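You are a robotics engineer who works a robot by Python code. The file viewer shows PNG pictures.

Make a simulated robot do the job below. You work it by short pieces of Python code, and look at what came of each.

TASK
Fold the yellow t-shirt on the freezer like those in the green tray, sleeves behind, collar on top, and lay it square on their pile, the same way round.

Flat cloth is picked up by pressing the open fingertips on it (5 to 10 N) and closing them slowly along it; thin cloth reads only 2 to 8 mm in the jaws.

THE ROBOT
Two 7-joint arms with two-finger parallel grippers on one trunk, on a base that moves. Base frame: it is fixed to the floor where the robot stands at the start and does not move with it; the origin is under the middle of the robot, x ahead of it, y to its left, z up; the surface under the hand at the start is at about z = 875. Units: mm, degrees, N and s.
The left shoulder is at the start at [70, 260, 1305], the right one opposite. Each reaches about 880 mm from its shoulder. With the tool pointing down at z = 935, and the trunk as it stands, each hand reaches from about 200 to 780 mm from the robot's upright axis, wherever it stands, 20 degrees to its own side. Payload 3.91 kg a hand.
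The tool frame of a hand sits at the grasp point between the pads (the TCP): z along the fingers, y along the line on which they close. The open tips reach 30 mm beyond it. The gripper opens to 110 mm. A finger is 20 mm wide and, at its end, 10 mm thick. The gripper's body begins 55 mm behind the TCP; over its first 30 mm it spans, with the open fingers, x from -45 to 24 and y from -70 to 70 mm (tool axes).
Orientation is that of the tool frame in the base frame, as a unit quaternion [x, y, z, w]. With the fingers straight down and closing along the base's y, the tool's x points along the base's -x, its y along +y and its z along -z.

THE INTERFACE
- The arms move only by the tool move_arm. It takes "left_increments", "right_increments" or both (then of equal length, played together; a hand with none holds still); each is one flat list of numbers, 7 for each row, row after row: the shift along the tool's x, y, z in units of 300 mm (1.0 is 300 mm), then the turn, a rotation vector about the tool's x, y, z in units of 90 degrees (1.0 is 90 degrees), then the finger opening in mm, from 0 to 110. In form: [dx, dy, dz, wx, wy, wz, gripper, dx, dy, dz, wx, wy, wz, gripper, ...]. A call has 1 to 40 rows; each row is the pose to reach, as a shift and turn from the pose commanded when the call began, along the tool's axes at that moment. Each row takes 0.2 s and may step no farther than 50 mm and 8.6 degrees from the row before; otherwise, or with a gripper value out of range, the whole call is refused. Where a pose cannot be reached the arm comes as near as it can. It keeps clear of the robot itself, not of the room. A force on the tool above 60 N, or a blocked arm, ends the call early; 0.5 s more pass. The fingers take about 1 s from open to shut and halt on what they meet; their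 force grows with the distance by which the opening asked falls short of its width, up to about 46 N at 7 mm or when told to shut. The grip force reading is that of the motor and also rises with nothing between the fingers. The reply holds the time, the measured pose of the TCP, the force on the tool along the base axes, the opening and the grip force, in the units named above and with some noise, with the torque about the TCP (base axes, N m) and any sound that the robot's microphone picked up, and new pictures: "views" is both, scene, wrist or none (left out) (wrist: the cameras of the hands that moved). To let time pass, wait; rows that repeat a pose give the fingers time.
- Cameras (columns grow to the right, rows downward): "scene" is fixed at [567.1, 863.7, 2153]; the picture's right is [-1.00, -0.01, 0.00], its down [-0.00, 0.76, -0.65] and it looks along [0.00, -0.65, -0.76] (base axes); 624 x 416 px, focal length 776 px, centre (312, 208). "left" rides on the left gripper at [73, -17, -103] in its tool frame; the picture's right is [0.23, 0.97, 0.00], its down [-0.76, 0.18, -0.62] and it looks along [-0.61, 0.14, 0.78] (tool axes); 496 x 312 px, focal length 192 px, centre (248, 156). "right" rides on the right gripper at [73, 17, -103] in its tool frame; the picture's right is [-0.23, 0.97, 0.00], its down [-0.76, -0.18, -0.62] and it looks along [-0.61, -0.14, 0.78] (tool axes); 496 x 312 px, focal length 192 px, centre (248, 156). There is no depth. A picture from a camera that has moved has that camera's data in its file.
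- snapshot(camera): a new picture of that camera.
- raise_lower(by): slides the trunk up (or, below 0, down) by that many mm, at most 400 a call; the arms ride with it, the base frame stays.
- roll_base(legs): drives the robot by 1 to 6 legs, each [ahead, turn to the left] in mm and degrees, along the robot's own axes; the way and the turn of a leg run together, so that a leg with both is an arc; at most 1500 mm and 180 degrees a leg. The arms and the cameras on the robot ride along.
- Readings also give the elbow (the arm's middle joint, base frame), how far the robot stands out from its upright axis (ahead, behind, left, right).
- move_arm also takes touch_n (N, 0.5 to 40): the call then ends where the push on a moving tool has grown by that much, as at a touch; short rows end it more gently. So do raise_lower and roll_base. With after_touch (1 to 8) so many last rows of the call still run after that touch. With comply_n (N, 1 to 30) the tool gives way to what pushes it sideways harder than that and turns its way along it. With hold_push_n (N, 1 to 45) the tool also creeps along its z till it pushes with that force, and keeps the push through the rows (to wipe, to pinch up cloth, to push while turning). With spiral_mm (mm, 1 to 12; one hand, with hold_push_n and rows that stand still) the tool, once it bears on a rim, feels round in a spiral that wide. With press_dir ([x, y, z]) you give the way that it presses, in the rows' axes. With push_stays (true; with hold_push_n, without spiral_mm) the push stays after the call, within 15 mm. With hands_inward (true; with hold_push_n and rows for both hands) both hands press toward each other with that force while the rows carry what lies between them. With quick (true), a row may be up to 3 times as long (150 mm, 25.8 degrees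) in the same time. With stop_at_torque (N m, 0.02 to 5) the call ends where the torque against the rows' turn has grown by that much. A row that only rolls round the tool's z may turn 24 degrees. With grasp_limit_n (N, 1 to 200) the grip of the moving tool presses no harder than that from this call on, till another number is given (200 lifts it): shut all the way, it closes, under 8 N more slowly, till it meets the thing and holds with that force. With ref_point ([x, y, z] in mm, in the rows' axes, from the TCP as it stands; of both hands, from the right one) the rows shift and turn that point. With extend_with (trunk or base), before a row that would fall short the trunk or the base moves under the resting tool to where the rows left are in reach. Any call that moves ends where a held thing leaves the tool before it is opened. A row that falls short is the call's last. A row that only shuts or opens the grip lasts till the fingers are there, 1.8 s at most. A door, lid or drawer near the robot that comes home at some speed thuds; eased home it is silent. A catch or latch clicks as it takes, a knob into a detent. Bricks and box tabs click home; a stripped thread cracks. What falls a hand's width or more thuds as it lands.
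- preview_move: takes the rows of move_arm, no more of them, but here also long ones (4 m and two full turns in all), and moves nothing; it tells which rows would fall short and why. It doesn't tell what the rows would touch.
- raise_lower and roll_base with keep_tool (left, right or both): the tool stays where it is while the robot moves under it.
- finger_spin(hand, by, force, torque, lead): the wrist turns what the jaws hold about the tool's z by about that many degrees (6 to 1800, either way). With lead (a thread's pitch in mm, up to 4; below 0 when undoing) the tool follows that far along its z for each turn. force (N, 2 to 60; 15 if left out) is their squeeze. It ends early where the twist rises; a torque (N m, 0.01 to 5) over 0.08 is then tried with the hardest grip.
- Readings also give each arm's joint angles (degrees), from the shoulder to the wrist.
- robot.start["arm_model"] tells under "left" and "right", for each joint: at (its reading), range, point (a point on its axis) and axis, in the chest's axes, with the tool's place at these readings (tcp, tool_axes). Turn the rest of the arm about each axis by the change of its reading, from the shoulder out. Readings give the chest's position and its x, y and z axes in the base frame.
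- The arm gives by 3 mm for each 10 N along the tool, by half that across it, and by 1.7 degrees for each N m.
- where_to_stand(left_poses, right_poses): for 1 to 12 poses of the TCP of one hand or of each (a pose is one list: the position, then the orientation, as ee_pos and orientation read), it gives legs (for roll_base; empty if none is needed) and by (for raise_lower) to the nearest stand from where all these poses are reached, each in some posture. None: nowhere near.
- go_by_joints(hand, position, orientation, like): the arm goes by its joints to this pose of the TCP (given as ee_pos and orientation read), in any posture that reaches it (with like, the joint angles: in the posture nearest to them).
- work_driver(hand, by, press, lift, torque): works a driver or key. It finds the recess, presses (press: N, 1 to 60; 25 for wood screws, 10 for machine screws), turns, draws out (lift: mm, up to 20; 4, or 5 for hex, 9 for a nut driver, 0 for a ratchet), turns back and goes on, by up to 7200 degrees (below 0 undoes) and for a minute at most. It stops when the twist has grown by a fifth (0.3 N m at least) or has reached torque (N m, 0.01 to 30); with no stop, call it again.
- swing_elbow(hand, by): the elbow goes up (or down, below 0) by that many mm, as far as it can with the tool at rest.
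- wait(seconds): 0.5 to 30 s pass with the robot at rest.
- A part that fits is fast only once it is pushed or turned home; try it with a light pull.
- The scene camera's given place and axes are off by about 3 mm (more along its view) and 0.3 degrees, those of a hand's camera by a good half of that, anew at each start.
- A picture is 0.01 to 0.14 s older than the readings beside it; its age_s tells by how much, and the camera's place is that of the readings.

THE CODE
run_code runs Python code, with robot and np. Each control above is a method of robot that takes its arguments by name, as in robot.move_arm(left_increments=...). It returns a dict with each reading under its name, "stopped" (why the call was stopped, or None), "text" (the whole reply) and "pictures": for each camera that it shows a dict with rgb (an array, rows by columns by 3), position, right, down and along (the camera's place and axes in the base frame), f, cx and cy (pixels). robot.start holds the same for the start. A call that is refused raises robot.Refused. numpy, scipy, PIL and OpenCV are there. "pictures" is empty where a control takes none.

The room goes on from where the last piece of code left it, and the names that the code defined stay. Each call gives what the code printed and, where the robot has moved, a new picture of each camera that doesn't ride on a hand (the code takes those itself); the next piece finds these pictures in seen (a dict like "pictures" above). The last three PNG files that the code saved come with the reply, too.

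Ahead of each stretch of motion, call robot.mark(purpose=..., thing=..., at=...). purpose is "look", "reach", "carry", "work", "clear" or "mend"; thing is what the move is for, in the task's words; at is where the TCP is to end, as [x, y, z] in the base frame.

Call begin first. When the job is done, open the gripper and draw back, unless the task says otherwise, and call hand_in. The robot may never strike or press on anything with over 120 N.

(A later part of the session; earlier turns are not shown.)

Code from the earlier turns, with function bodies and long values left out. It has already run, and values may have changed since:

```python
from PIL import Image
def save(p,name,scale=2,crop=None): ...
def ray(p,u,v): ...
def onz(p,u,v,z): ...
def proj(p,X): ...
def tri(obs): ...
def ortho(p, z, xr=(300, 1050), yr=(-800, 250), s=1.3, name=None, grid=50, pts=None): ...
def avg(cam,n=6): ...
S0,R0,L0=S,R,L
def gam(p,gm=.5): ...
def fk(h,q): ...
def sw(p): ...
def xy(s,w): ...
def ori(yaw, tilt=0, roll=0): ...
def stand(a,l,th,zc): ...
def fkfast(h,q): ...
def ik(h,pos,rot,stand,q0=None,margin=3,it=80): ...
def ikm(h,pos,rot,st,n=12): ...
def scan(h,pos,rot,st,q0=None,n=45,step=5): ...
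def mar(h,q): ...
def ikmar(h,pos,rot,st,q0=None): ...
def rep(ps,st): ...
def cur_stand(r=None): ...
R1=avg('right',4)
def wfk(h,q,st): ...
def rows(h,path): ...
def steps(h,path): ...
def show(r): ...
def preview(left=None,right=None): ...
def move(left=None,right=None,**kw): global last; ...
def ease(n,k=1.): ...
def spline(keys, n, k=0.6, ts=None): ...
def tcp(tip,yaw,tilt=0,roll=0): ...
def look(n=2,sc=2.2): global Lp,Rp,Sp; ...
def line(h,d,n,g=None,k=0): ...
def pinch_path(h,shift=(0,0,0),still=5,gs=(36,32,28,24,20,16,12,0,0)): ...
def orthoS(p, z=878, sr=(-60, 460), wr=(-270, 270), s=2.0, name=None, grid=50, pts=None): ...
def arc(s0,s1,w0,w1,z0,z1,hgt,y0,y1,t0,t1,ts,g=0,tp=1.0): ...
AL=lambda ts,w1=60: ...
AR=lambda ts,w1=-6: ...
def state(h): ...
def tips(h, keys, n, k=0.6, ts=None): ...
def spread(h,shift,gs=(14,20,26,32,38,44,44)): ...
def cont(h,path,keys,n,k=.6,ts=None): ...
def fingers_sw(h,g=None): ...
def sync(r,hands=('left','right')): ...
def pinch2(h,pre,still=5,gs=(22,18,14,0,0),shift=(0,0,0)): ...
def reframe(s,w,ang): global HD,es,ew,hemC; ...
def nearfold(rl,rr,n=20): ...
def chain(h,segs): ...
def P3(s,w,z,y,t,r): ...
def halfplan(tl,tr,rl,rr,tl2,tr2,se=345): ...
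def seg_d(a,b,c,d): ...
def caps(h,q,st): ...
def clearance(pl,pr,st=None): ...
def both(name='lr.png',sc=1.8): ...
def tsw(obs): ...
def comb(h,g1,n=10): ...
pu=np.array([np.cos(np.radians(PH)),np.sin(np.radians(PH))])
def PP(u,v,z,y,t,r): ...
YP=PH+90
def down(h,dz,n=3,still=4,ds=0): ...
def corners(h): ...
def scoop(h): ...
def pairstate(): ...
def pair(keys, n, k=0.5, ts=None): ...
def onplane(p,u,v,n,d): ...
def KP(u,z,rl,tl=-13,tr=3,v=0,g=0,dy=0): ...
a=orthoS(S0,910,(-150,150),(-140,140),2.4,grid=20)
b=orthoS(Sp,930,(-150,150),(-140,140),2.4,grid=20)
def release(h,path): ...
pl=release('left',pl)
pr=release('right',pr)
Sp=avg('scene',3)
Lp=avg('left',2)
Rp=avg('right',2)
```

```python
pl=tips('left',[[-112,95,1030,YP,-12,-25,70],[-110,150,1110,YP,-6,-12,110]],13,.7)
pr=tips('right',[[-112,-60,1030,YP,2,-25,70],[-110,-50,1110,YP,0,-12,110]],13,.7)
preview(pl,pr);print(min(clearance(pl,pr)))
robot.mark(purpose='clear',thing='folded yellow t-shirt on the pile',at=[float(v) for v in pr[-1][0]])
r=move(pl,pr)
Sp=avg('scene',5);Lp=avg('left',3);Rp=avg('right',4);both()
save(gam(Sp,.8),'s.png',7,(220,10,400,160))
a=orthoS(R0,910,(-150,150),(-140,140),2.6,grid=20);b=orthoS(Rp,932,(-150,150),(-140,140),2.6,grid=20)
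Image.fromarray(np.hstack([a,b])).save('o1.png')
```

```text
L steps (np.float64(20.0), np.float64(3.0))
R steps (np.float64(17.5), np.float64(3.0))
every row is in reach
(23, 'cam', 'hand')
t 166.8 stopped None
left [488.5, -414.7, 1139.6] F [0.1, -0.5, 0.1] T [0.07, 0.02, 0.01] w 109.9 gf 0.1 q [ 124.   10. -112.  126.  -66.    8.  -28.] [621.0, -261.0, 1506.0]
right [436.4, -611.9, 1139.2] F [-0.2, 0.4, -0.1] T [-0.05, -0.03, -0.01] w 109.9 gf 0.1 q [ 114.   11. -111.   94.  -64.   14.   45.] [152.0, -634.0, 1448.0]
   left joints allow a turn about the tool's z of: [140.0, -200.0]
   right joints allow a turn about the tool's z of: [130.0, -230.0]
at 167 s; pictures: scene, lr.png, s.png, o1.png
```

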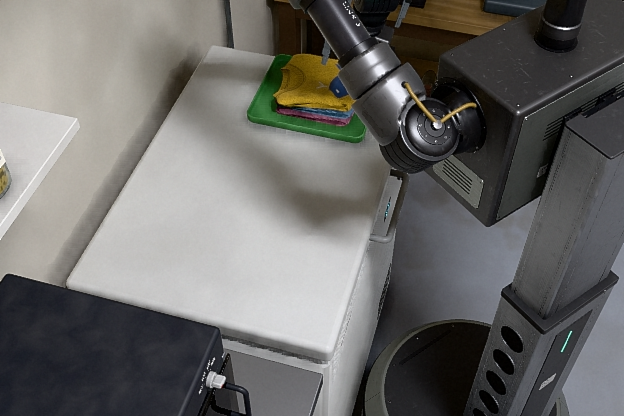

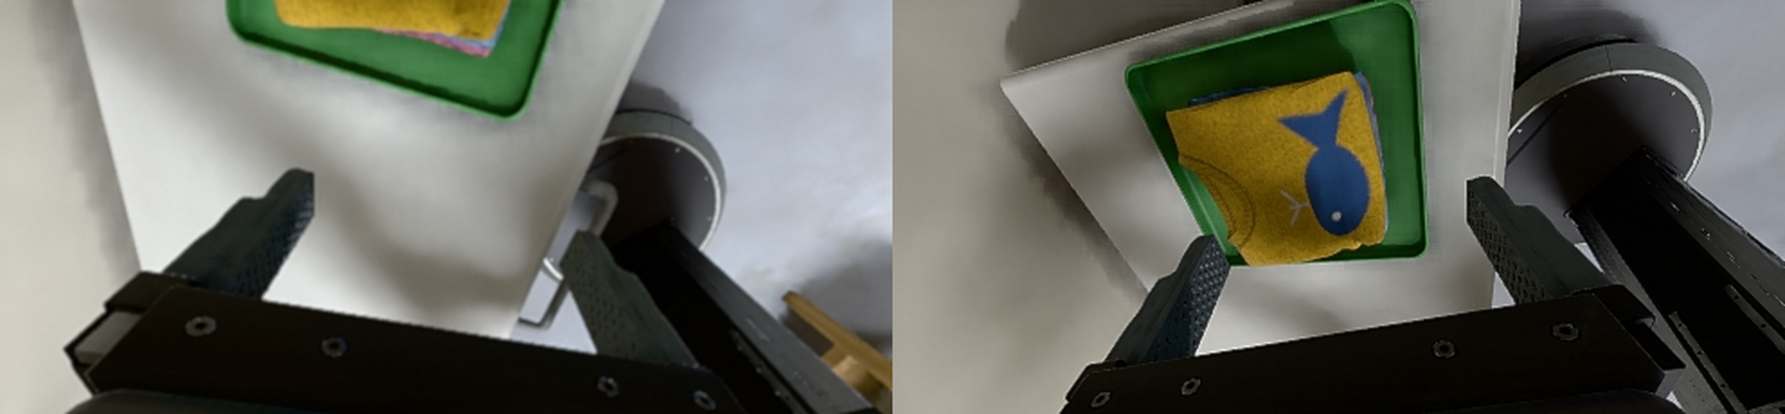

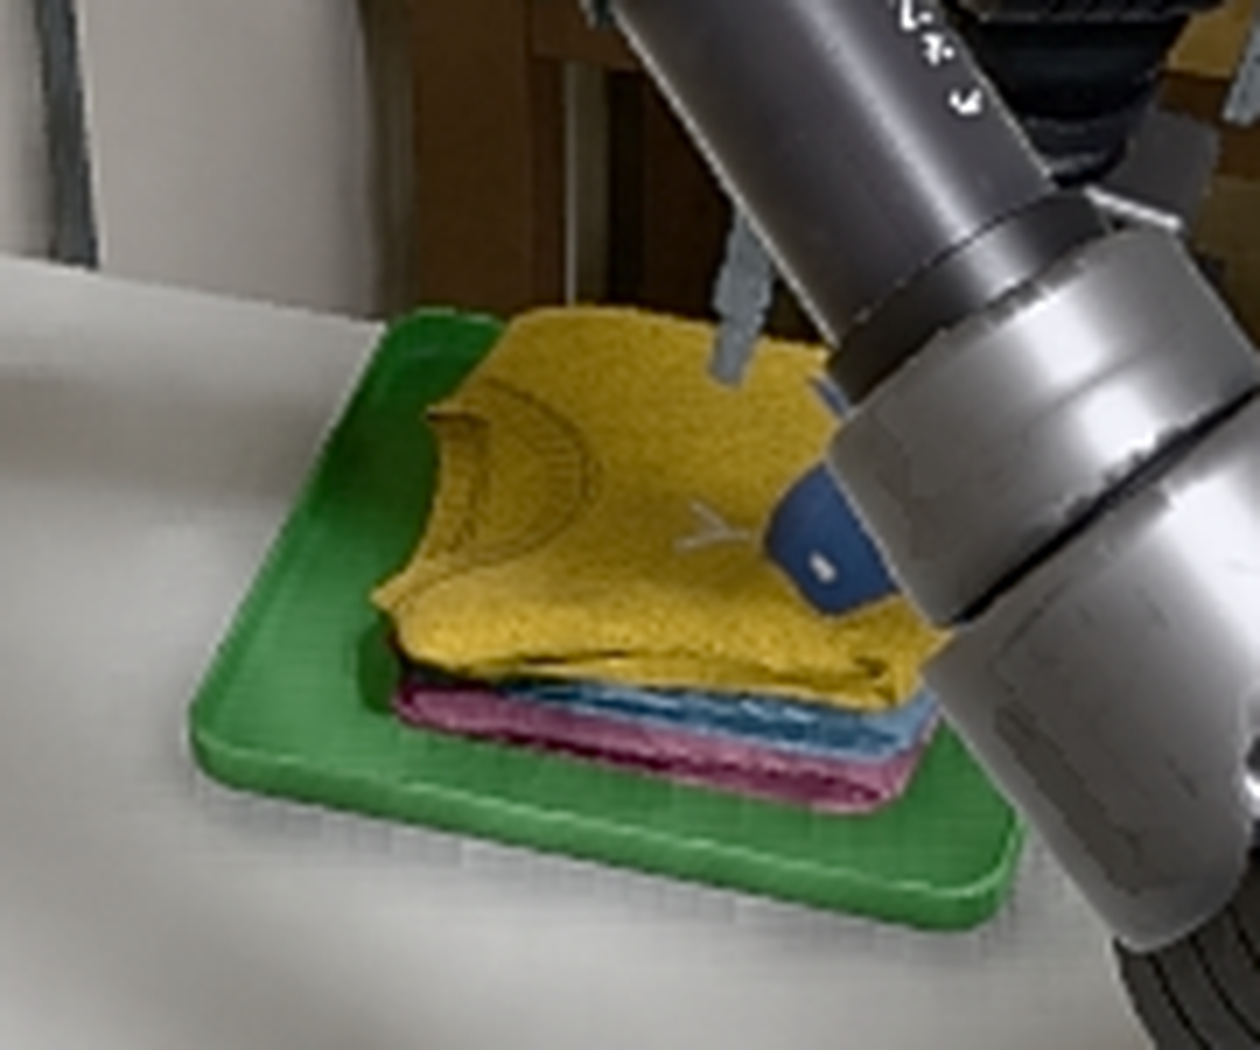

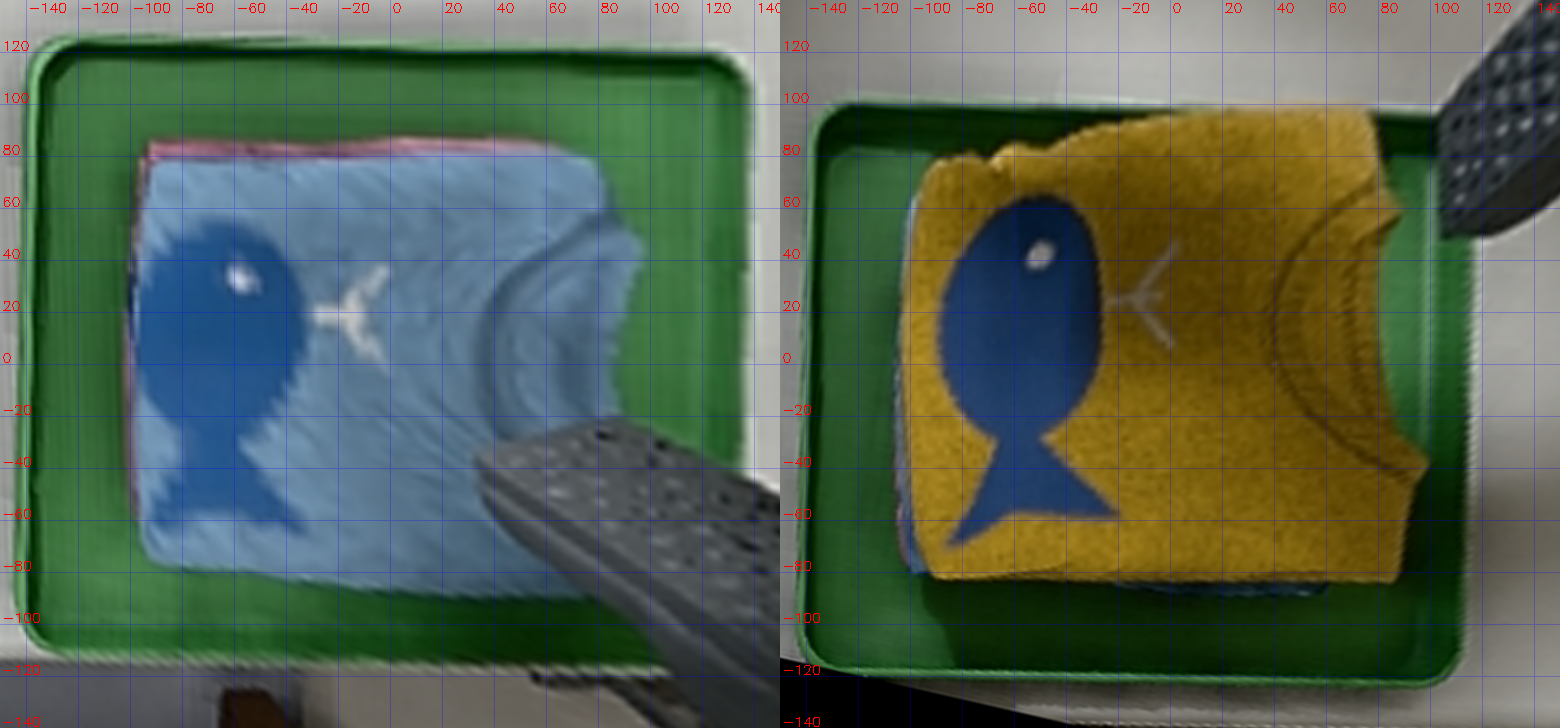

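```python
save(Rp,'r.png',8,(135,20,295,165));save(Lp,'l.png',6,(120,0,320,70))
def bk(u,v,z=932): return proj(Rp,[*xy(u,v),z])
def o2(px,py): return bk(-150+(px-780)/2.6,140-py/2.6)
for nm,s_,o_ in [('eye',(822,568),(1040,254)),('star',(716,536),(1137,300)),('collar L',(374,597),(1401,214)),('collar R',(427,412),(1427,467)),('tail tip',(809,379),(1120,514)),('neck front',(600,470),(1274,330))]:
    print(nm,tsw([(Sp,220+s_[0]/7,10+s_[1]/7),(Rp,*o2(*o_))]))
```

```text
eye (array([-57.1,  34.8]), np.float64(945.3), [array([-0.9, -0.4]), array([ 1.3, -0.3])])
star (array([-17.6,  21.1]), np.float64(939.0), [array([-0.5, -0.3]), array([ 0.8, -0.1])])
collar L (array([92.9, 62.8]), np.float64(922.9), [array([-0.8, -0.7]), array([ 1.2, -0.2])])
collar R (array([103.6, -36.9]), np.float64(922.8), [array([-0.6, -0.7]), array([ 1.3, -0.1])])
tail tip (array([-28.5, -60.7]), np.float64(946.3), [array([-0.9, -0.6]), array([ 1.8, -0.3])])
neck front (array([28. ,  6.3]), np.float64(946.9), [array([-0.7, -0.5]), array([ 1.2, -0.2])])
at 167 s; pictures: r.png, l.png
```

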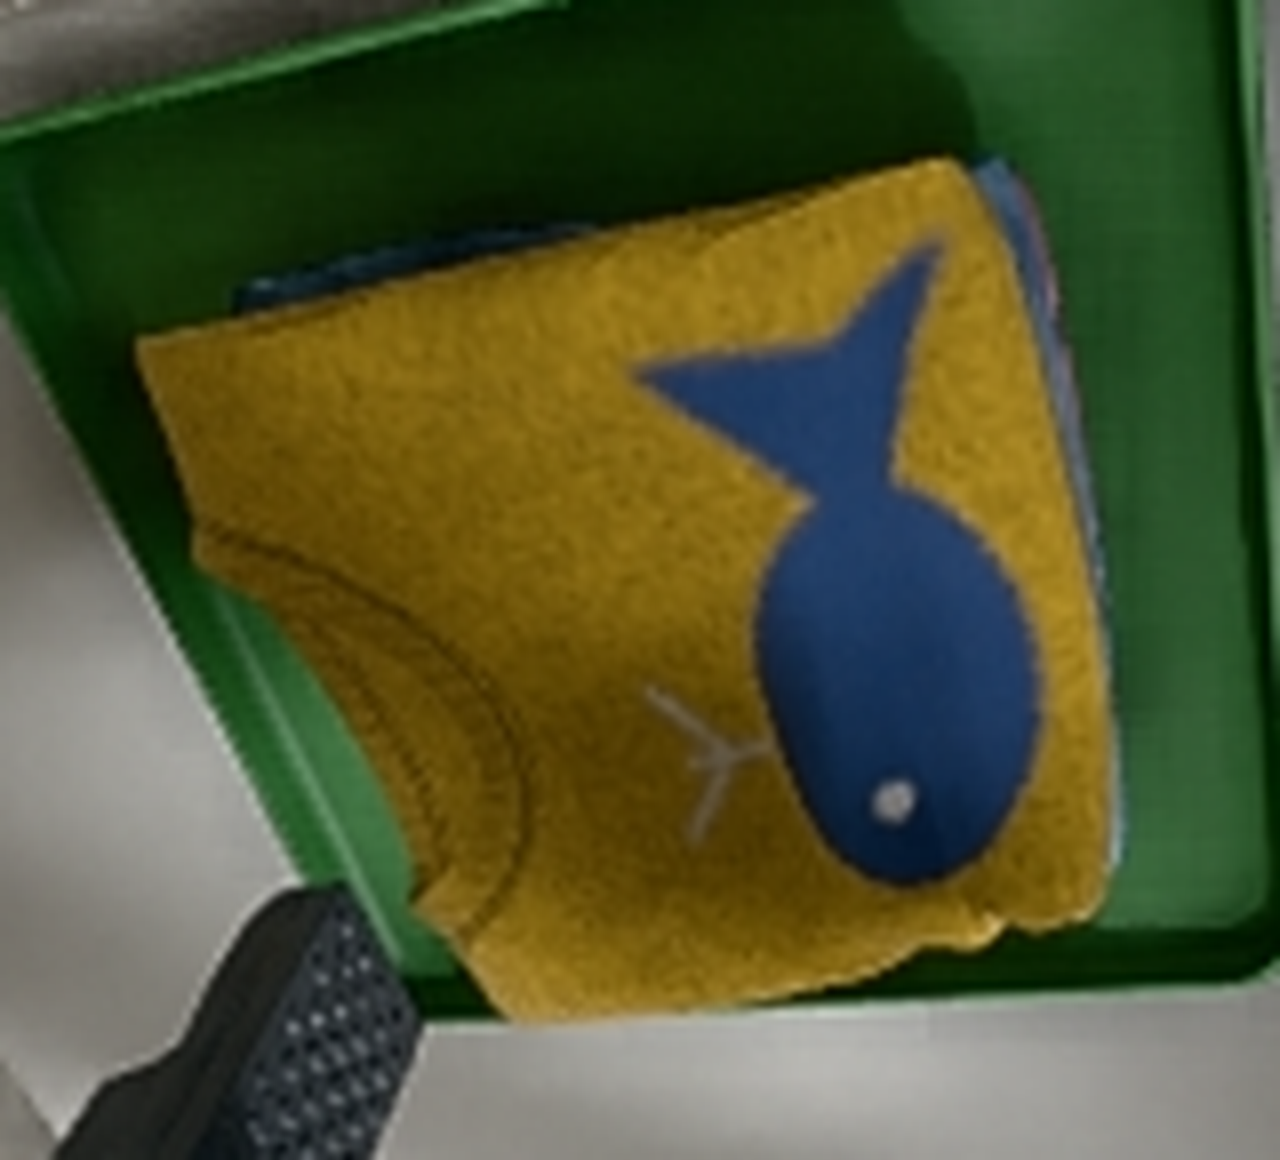

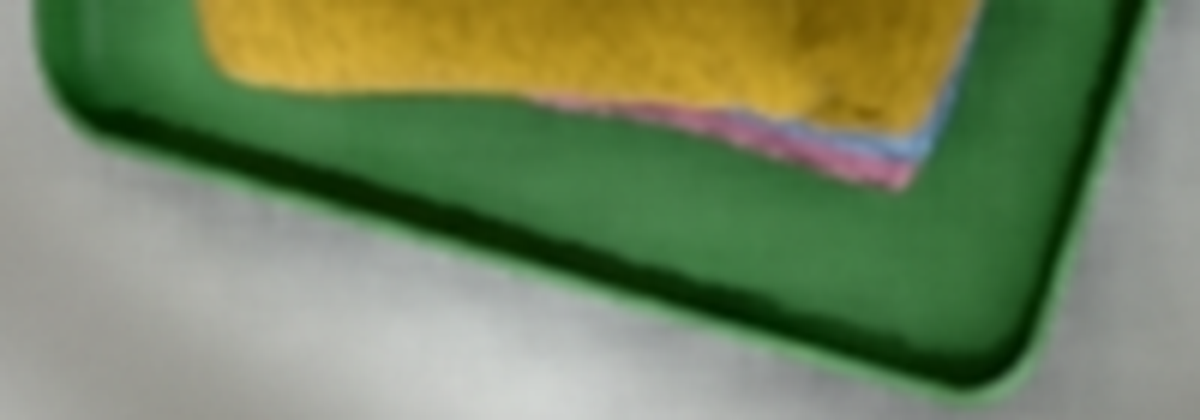

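Request:
hand_in()

```text
Handed in.
```

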